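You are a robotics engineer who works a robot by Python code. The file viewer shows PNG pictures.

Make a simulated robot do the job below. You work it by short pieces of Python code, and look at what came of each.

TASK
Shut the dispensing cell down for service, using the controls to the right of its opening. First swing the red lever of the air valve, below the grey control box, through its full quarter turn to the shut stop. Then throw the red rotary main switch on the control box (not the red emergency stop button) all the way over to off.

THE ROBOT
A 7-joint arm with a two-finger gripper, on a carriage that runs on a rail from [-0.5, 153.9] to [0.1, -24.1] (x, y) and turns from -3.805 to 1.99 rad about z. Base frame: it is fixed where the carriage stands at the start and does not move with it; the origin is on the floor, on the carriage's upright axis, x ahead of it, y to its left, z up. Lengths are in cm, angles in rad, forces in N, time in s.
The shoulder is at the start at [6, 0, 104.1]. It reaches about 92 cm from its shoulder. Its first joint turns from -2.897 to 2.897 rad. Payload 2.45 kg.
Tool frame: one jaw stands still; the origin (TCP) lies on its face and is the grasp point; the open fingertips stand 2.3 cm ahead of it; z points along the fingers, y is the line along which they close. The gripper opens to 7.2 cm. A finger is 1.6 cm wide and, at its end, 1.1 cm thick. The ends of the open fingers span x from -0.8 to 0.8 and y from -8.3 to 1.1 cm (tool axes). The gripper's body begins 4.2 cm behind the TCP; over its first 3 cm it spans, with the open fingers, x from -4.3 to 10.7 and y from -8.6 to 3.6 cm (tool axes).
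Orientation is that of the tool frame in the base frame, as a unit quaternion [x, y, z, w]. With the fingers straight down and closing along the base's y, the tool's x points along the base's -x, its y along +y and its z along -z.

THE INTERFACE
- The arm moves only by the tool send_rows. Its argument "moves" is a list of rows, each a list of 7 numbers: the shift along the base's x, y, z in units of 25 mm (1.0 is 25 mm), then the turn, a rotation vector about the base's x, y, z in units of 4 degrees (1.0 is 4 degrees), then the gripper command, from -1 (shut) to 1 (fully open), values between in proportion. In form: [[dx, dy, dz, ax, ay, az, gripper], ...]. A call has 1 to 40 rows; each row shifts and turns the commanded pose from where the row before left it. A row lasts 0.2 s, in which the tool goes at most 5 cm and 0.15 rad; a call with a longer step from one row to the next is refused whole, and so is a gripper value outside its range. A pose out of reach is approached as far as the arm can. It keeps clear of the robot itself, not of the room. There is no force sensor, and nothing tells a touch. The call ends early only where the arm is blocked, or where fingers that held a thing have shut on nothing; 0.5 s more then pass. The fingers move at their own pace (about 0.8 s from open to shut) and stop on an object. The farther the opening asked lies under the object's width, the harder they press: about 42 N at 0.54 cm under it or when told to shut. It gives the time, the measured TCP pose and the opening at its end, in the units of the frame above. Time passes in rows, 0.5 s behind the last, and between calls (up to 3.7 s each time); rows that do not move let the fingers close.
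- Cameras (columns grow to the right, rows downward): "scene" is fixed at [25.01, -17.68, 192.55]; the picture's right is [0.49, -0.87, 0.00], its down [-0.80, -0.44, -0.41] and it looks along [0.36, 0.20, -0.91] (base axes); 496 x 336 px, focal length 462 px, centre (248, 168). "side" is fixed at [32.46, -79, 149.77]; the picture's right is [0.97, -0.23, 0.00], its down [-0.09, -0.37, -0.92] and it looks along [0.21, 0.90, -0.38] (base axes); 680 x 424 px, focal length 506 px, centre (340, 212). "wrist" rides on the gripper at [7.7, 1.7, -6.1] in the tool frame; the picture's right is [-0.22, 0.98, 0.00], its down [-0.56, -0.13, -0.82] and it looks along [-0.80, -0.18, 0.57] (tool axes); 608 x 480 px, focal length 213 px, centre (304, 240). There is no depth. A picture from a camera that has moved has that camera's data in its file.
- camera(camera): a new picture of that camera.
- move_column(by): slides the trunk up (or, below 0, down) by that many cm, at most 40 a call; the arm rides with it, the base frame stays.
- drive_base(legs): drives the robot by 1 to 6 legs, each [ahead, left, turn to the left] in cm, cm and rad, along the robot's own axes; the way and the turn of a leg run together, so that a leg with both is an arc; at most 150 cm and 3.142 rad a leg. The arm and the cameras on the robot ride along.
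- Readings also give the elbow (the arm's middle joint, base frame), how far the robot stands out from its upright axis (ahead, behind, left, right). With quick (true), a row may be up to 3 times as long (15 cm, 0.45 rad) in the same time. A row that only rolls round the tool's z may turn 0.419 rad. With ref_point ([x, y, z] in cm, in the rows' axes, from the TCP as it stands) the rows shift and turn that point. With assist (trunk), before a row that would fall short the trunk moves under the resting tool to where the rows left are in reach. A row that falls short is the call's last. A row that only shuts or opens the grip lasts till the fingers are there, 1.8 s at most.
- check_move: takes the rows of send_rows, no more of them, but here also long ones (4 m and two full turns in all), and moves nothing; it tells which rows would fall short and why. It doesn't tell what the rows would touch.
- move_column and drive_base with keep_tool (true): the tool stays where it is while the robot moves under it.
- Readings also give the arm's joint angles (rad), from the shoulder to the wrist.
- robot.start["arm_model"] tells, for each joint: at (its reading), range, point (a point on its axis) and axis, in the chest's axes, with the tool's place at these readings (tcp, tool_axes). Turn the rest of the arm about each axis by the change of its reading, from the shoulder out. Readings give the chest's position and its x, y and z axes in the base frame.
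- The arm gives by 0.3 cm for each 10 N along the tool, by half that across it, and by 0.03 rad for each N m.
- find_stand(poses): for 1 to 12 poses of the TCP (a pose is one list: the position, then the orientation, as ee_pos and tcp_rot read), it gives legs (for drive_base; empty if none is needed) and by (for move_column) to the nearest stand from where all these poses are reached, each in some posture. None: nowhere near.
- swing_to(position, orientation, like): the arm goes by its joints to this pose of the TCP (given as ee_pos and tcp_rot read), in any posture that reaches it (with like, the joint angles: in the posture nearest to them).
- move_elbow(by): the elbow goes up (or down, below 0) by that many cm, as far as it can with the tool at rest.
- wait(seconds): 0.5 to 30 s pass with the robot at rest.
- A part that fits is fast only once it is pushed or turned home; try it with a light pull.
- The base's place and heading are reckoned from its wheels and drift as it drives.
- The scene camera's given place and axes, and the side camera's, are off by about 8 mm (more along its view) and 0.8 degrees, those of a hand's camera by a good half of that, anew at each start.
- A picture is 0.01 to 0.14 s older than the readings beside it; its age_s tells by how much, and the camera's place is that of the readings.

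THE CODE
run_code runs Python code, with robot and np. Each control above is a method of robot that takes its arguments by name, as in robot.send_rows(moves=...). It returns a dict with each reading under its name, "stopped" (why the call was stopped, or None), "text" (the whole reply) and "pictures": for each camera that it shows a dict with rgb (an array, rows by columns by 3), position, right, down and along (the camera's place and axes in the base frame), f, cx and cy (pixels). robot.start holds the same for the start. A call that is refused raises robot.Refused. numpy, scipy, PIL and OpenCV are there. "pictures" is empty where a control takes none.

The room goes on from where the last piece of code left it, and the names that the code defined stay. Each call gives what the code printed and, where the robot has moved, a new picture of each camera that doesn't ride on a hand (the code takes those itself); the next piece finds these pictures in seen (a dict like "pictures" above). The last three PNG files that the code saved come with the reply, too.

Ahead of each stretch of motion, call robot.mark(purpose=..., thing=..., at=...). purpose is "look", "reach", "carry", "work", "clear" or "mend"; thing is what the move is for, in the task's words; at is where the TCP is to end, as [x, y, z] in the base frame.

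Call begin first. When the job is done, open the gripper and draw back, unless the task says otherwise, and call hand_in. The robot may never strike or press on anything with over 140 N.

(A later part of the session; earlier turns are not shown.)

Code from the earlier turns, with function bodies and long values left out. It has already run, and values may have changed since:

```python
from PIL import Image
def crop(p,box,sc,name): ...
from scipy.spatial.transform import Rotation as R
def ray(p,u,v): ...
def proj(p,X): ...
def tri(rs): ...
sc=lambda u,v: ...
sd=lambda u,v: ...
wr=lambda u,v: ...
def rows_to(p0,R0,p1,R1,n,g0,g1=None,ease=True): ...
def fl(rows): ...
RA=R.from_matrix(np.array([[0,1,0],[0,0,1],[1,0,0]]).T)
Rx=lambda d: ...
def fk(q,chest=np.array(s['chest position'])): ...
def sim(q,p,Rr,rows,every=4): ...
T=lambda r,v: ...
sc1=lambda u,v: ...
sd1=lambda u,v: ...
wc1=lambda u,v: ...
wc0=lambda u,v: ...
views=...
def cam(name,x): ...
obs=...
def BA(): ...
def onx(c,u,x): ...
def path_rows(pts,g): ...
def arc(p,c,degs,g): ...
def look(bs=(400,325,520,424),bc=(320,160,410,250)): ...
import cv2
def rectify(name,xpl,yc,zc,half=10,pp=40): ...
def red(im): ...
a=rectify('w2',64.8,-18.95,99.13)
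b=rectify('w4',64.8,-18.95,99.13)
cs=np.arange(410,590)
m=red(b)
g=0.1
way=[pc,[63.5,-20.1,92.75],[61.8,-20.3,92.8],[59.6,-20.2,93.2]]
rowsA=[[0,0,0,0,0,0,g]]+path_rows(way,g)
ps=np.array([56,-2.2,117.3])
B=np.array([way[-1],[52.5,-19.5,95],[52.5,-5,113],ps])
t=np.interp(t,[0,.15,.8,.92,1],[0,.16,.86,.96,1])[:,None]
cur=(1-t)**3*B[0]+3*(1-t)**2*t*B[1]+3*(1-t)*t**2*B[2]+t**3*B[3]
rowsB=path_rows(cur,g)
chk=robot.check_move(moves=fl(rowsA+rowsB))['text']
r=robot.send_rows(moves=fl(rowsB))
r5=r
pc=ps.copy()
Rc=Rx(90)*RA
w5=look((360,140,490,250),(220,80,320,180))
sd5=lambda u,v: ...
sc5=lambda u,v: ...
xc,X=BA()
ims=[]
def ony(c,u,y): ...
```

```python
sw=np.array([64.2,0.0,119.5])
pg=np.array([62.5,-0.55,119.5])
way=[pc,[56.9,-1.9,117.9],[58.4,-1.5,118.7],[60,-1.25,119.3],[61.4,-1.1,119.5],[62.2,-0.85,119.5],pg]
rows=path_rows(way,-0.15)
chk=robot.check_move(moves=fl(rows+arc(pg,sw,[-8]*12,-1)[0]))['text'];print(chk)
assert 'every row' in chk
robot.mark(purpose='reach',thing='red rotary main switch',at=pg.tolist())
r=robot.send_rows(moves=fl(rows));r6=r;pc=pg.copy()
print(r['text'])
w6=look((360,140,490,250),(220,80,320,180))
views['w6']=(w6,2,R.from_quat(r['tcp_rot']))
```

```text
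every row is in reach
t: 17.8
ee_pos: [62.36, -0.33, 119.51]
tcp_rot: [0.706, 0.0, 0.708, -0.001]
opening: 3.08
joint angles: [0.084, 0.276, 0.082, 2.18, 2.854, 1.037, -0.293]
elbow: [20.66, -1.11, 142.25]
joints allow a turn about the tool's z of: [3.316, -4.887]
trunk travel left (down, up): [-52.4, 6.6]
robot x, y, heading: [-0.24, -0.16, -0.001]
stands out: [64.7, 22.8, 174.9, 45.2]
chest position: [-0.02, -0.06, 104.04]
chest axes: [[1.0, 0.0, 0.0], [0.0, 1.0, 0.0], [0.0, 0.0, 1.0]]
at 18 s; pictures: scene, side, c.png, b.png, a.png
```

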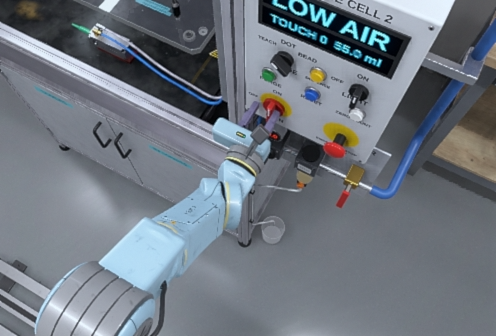

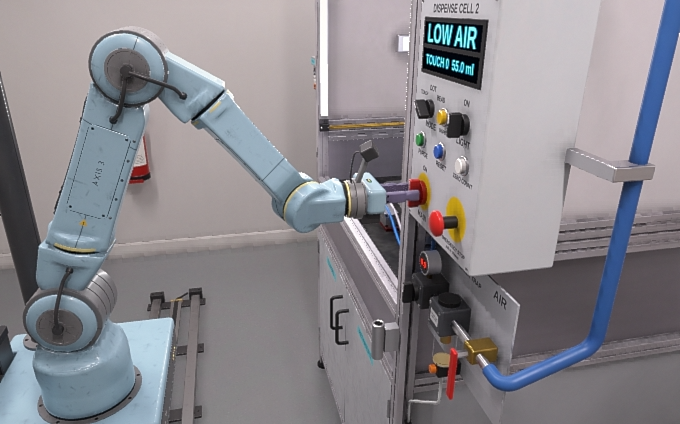

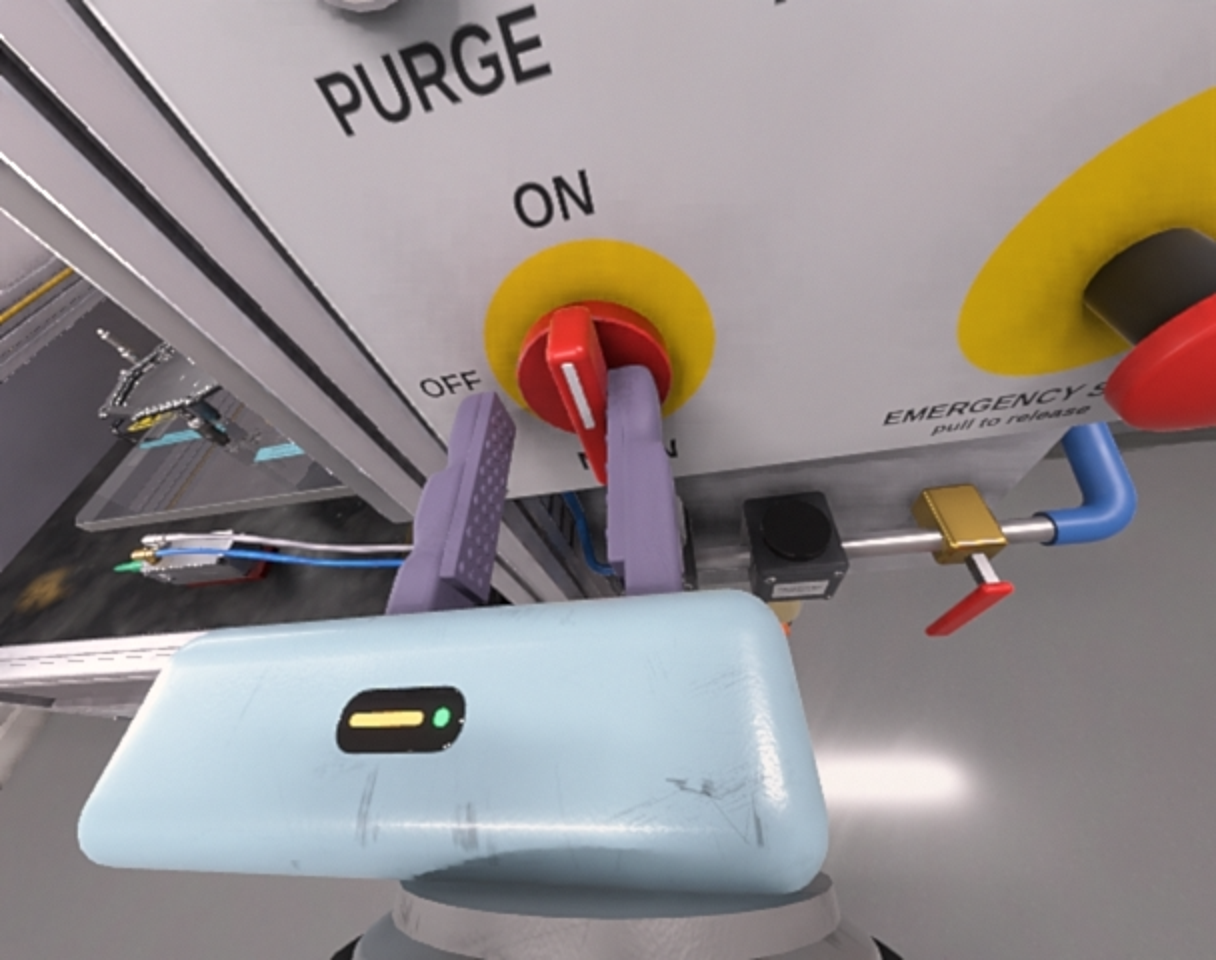

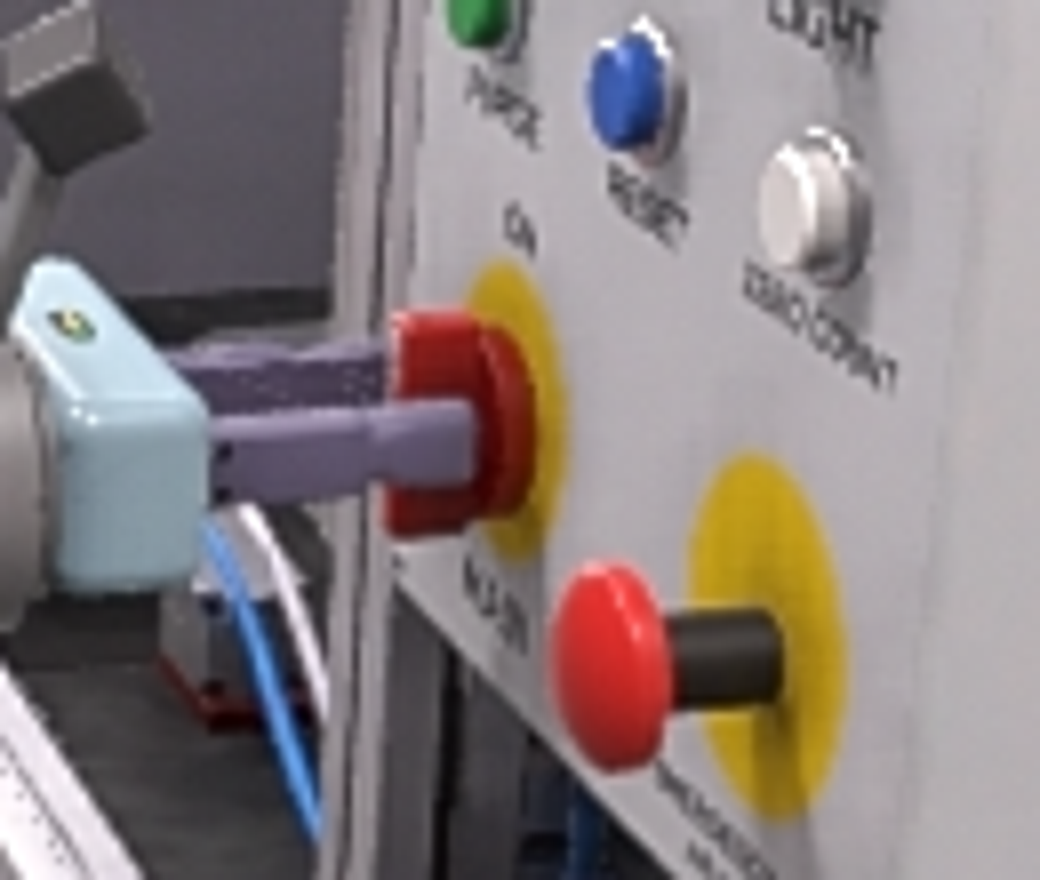

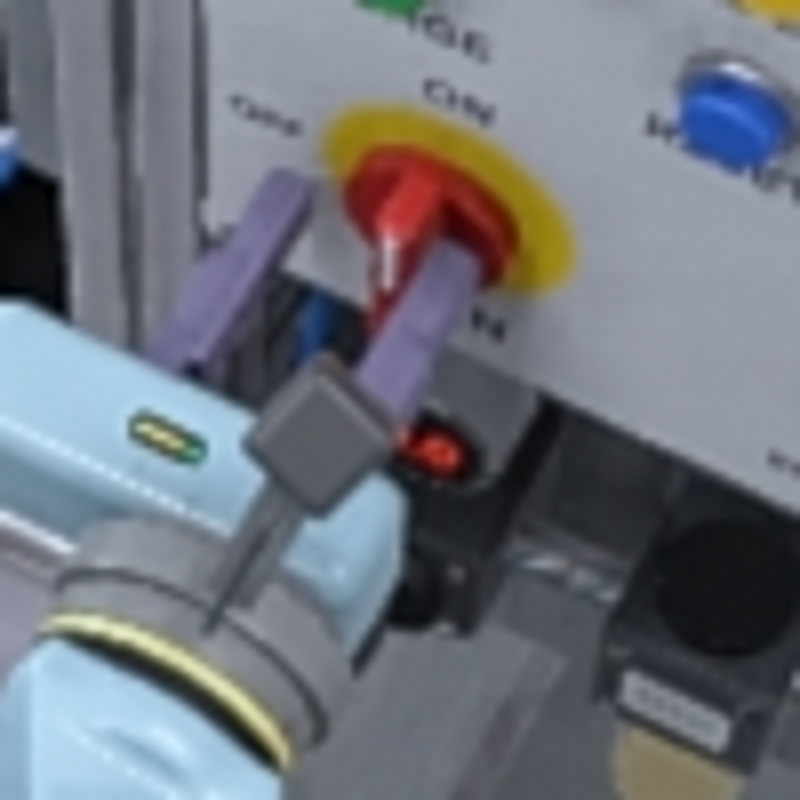

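```python
print(w6['position'],T(r6,[7.7,1.7,-6.1]), w5['position'],T(r5,[7.7,1.7,-6.1]))
def grid(nm,xp,yc=0,zc=119.5):
    im=rectify(nm,xp,yc,zc,5,50).copy()
    for k in range(0,500,50):
        im[k,::4]=(0,255,0) if k==250 else (0,0,255);im[::4,k]=(0,255,0) if k==250 else (0,0,255)
    return im
Image.fromarray(np.hstack([grid('w6',66.05),grid('w6',65.05),grid('w6',63.3)])).save('c.png')
print(tri([ray(cam('w5',xc),*wr(501,155)),ray(cam('w6',xc),*wr(569,364))]),tri([ray(cam('w5',xc),*wr(527,232)),ray(cam('w6',xc),*wr(590,427))]),tri([ray(cam('w5',xc),*wr(489,22)),ray(cam('w6',xc),*wr(554,200))]))
```

```text
[ 56.26  -2.28 127.33] [ 56.24  -2.05 127.19] [ 49.7   -3.87 125.03] [ 49.84  -3.92 125.03]
(array([ 63.58,   0.04, 121.67]), [0.02, 0.02]) (array([ 63.53,   0.08, 119.62]), [0.02, 0.02]) (array([ 66.54,  -0.1 , 123.86]), [0.02, 0.02])
at 18 s; pictures: c.png
```

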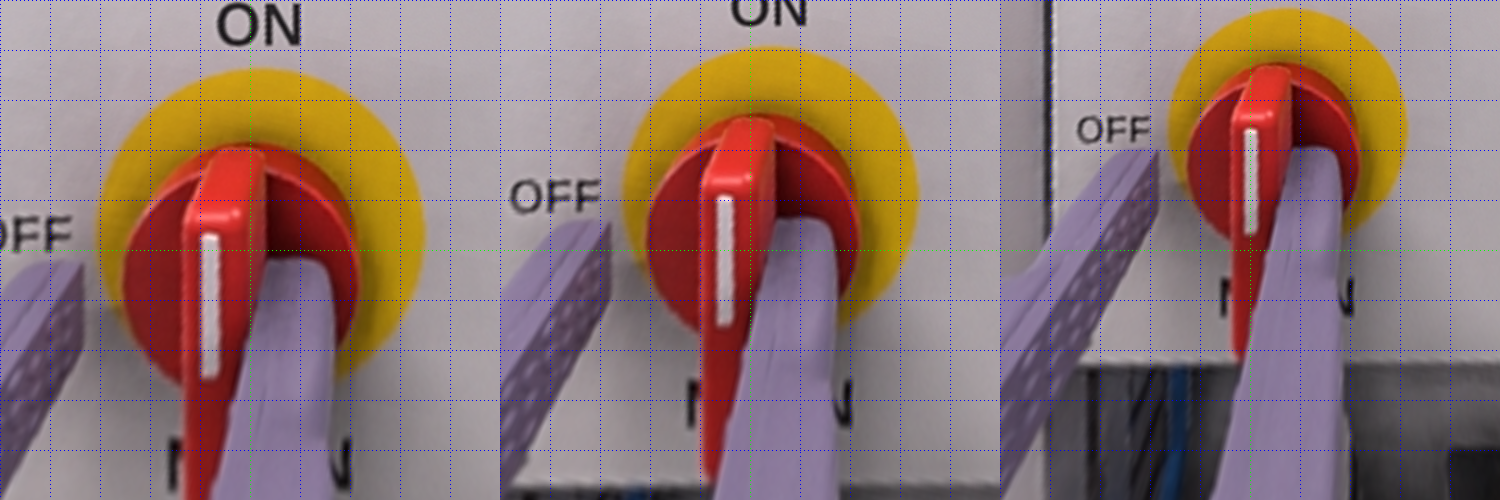

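```python
sw=np.array([64.2,0.0,119.55])
p1=np.array([62.6,-0.45,119.55])
degs=[-4,-7,-8,-8,-8,-8,-8,-8,-8,-8,-7,-5,-3,-2]
rows,pn=arc(p1,sw,degs,-1)
robot.mark(purpose='work',thing='red rotary main switch',at=pn.round(1).tolist())
r=robot.send_rows(moves=fl(path_rows([pc,p1],-0.45)+[[0,0,0,0,0,0,-1]]));print(r['ee_pos'],r['opening'],r['stopped']);pc=p1
assert 0.4<r['opening']<1.4 and r['stopped'] is None
r=robot.send_rows(moves=fl(rows));r7=r;pc=pn;Rc=Rx(sum(degs))*Rc
print(sum(degs),r['text'],pc,np.degrees((R.from_quat(r['tcp_rot'])*RA.inv()).as_rotvec()))
w7=look((360,140,490,250),(220,80,320,180))
views['w7']=(w7,2,R.from_quat(r['tcp_rot']))
```

```text
[62.57, -0.52, 119.61] 0.95 None
-92 t: 21.7
ee_pos: [62.39, 0.21, 119.99]
tcp_rot: [0.496, 0.504, 0.498, 0.502]
opening: 1.01
joint angles: [-0.208, 0.276, -0.244, 2.169, 2.829, 1.014, -1.759]
elbow: [20.34, 2.12, 142.2]
joints allow a turn about the tool's z of: [4.712, -3.316]
trunk travel left (down, up): [-52.4, 6.6]
robot x, y, heading: [-0.24, -0.16, -0.001]
stands out: [64.8, 22.8, 174.9, 45.2]
chest position: [-0.02, -0.05, 104.04]
chest axes: [[1.0, 0.0001, 0.0], [-0.0001, 1.0, -0.0001], [0.0, 0.0001, 1.0]] [ 62.6    0.02 120.  ] [-0.69  0.    0.23]
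at 22 s; pictures: scene, side, c.png, b.png, a.png
```

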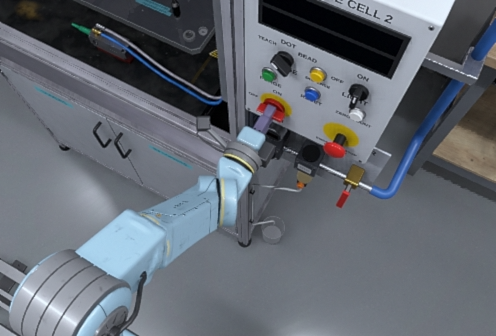

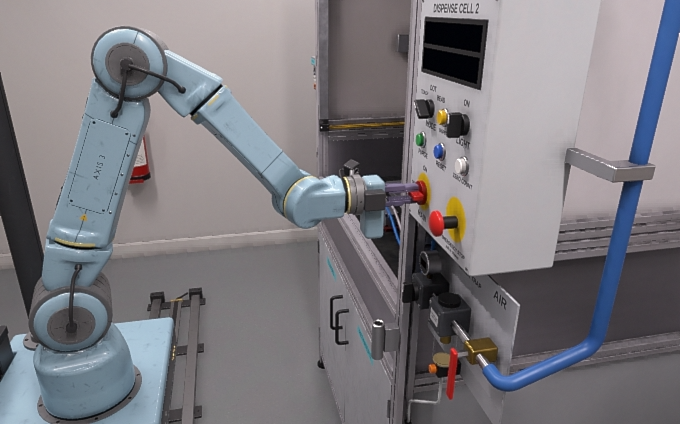

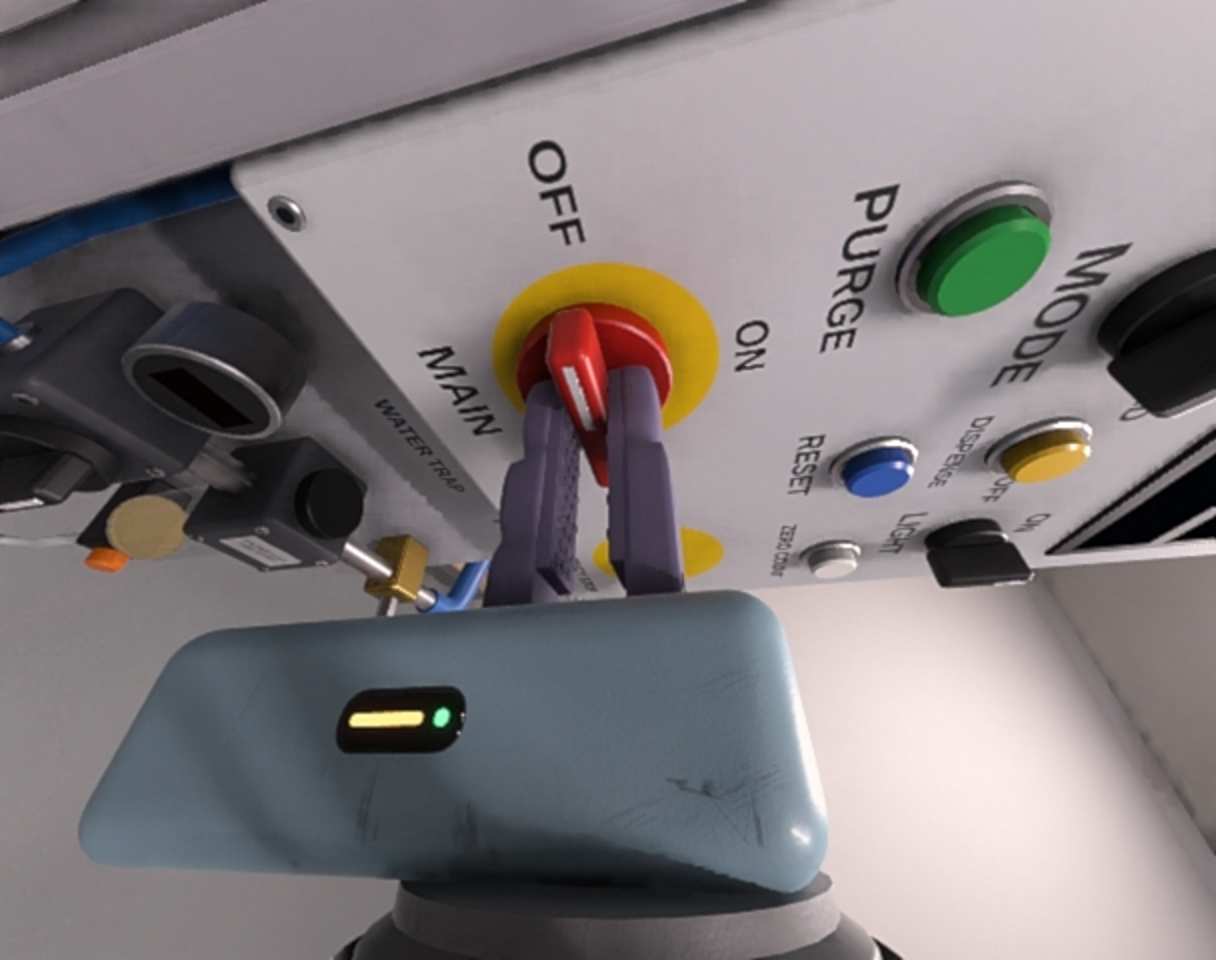

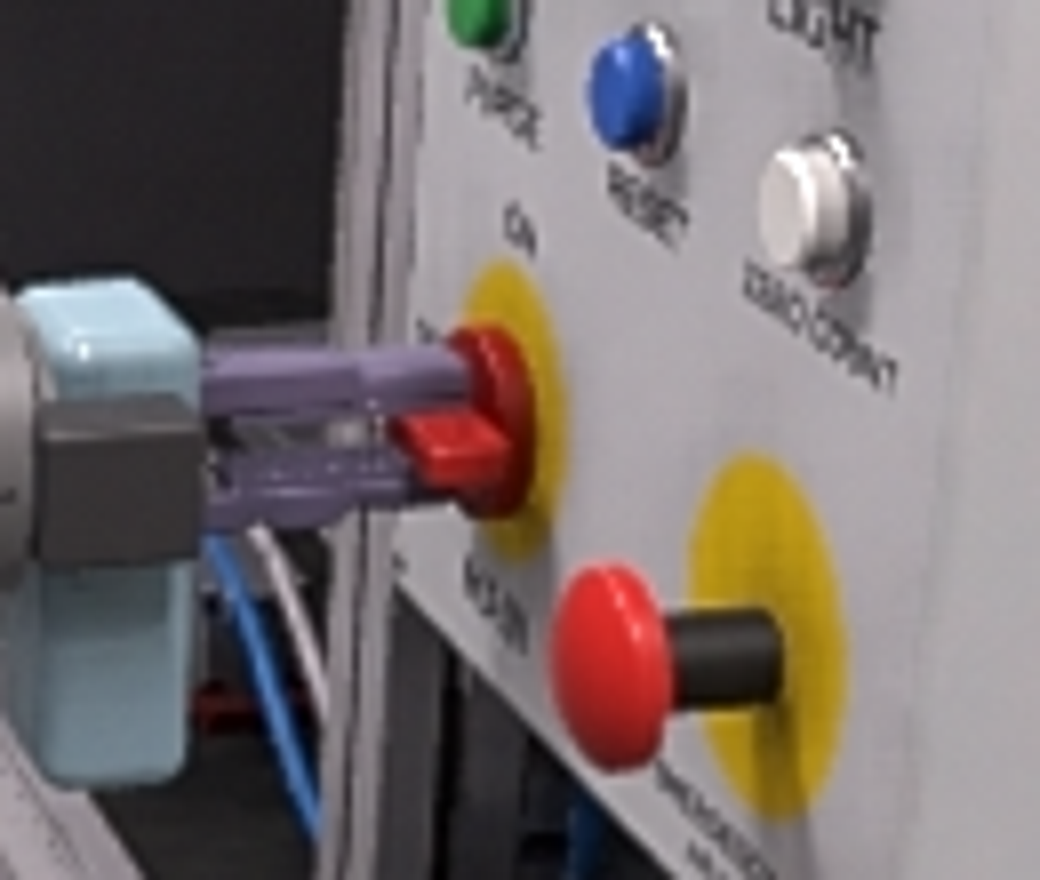

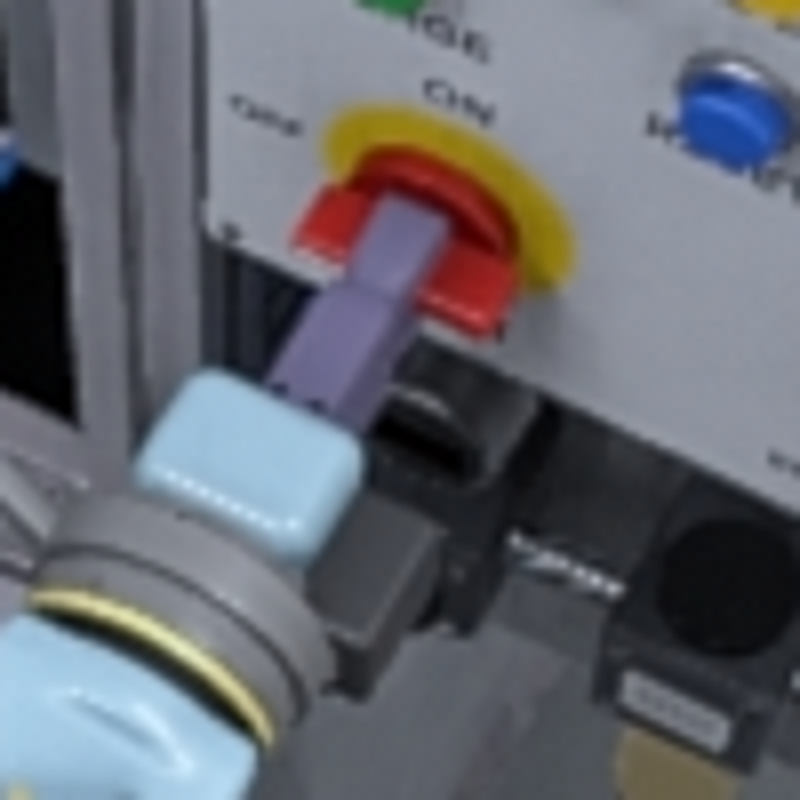

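```python
pe=np.array([52.5,0.0,122.0])
way=[pc,[62.1,0,120.4],[60.6,0,120.7],[58.2,0,121.1],[55.6,0,121.5],[53.5,0,121.85],pe]
rows=[[0,0,0,0,0,0,-0.2]]+path_rows(way,[0,0.3,0.6,0.9,1,1])
chk=robot.check_move(moves=fl(rows))['text'];print(chk)
assert 'every row' in chk
robot.mark(purpose='clear',thing='red rotary main switch',at=pe.tolist())
r=robot.send_rows(moves=fl(rows));pc=pe
print(r['text'])
w8=look((380,160,510,410),(240,80,400,220))
views['w8']=(w8,2,R.from_quat(r['tcp_rot']))
views['sd8']=(robot.camera(camera='side')['pictures']['side'],1,None)
views['sc8']=(robot.camera(camera='scene')['pictures']['scene'],0,None)
Image.fromarray(np.hstack([grid('w8',63.35),grid('w8',64.8,-19,95),grid('sc8',64.8,-19,95)])).save('b.png')
```

```text
every row is in reach
t: 23.8
ee_pos: [52.46, 0.09, 121.95]
tcp_rot: [0.491, 0.51, 0.491, 0.508]
opening: 7.19
joint angles: [-0.25, 0.024, -0.255, 2.429, 2.857, 1.03, -1.871]
elbow: [10.87, 0.25, 144.48]
joints allow a turn about the tool's z of: [4.887, -1.047]
trunk travel left (down, up): [-52.4, 6.6]
robot x, y, heading: [-0.24, -0.16, -0.001]
stands out: [54.9, 22.8, 174.9, 45.2]
chest position: [-0.02, -0.06, 104.04]
chest axes: [[1.0, 0.0, 0.0], [0.0, 1.0, 0.0], [0.0, 0.0, 1.0]]
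at 24 s; pictures: scene, side, c.png, a.png, b.png
```

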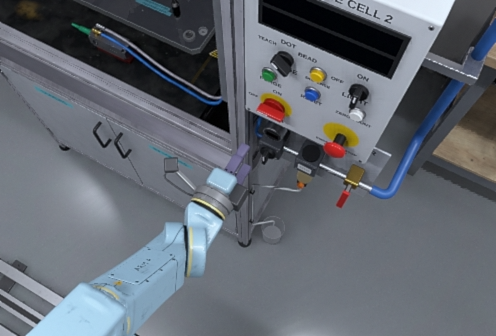

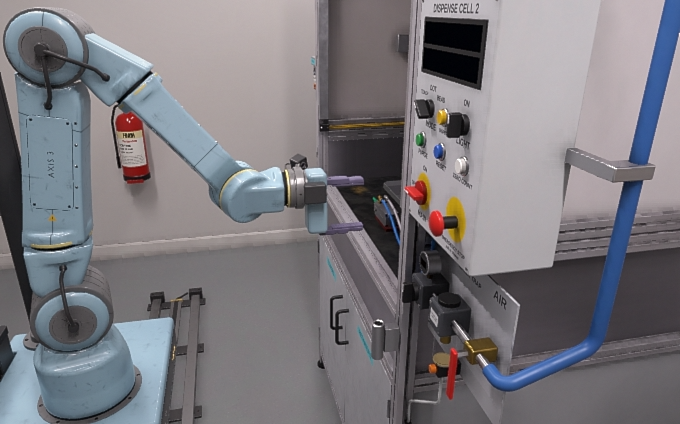

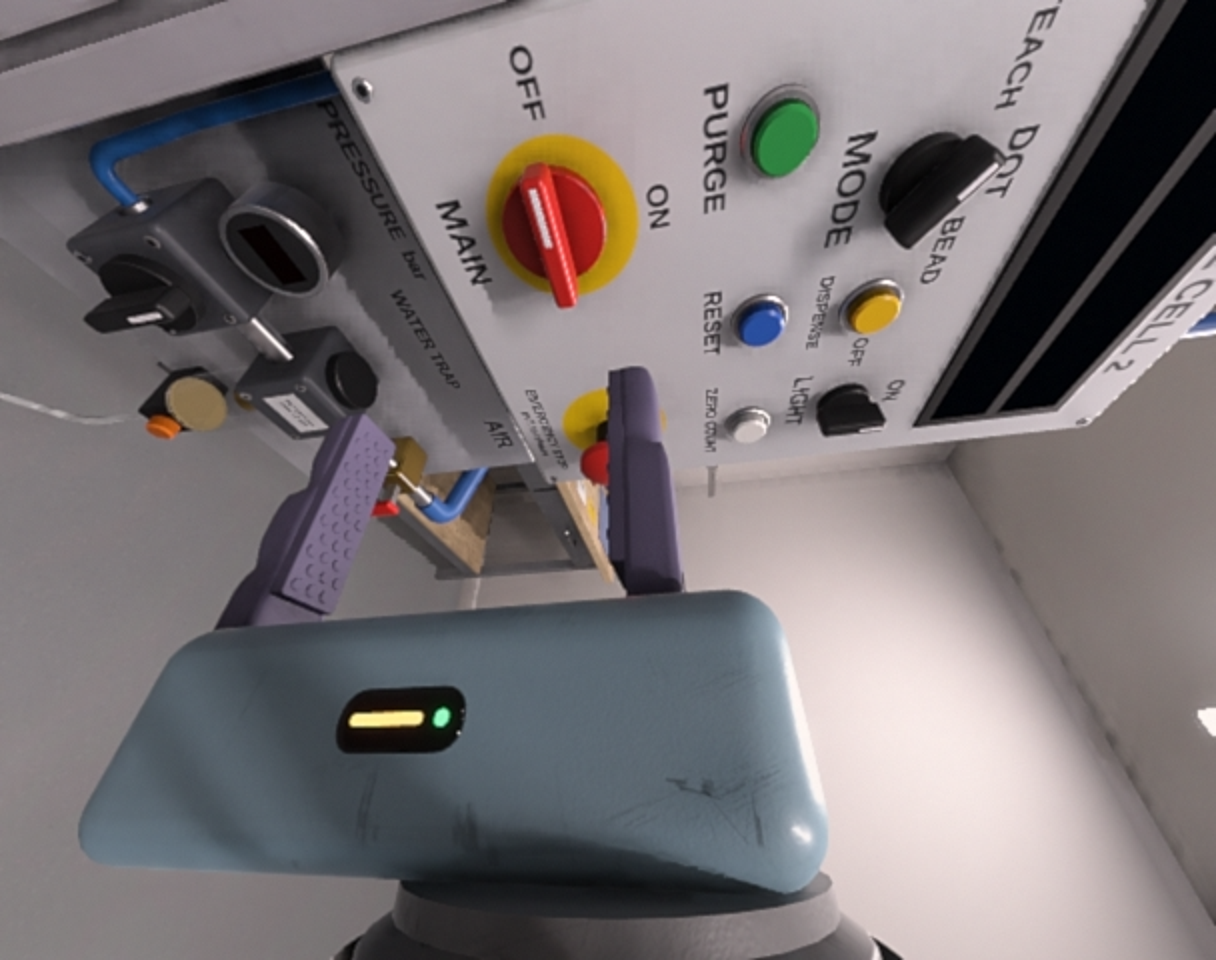

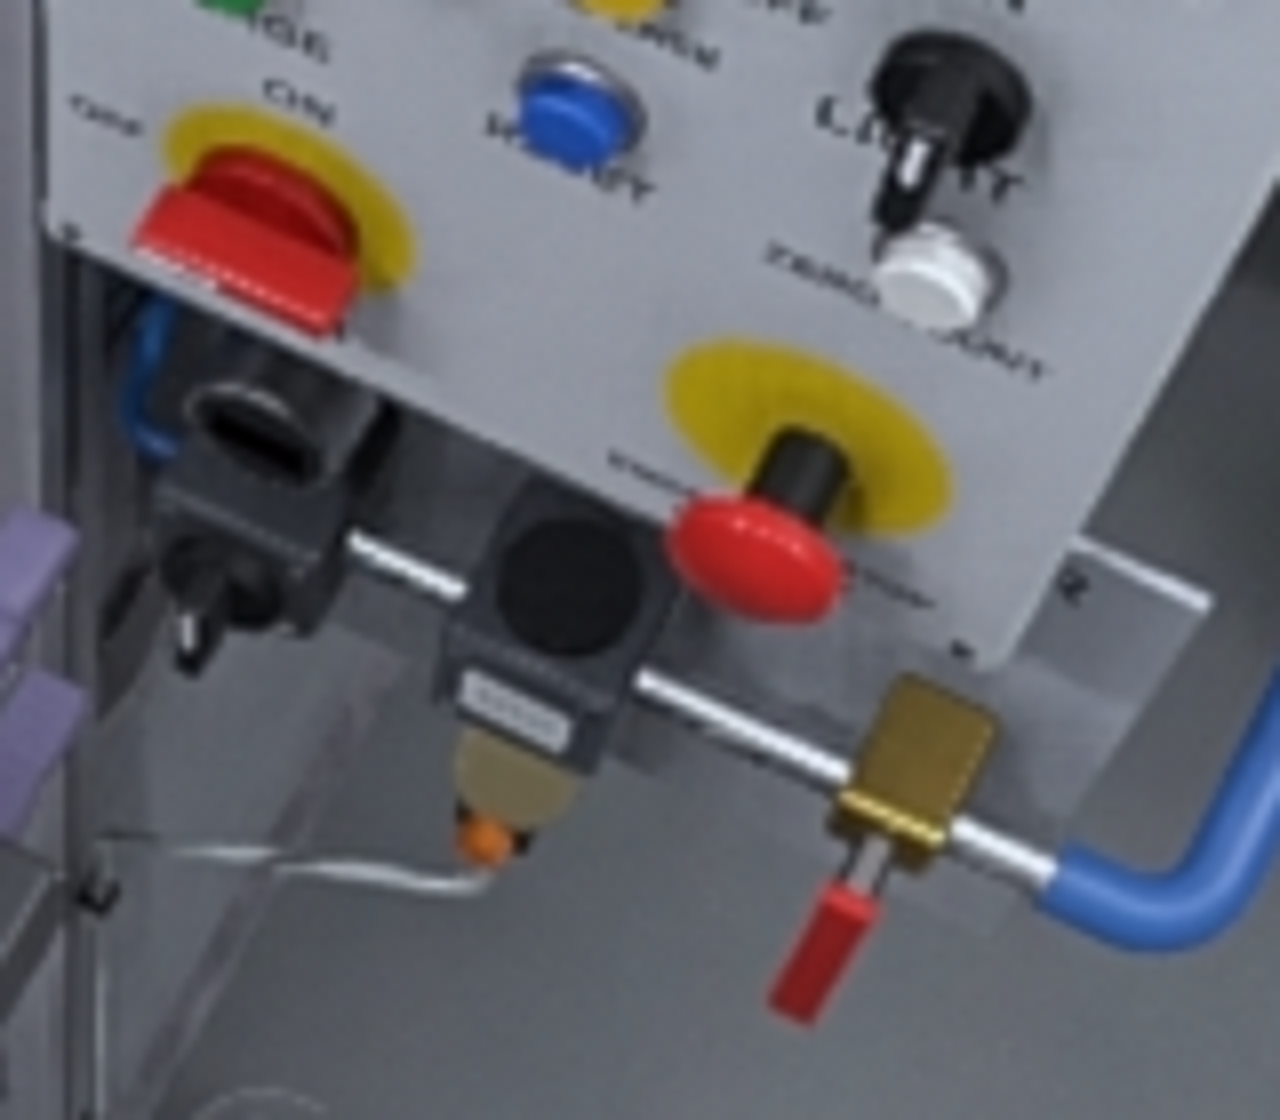

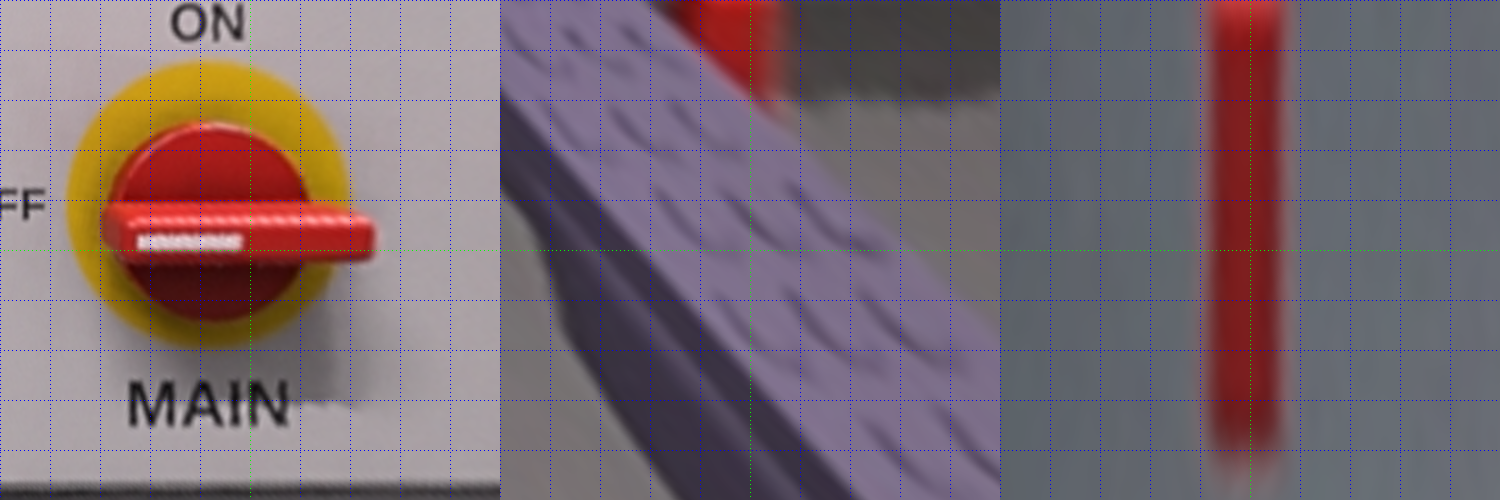

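Request:
hand_in()

```text
Handed in.
```

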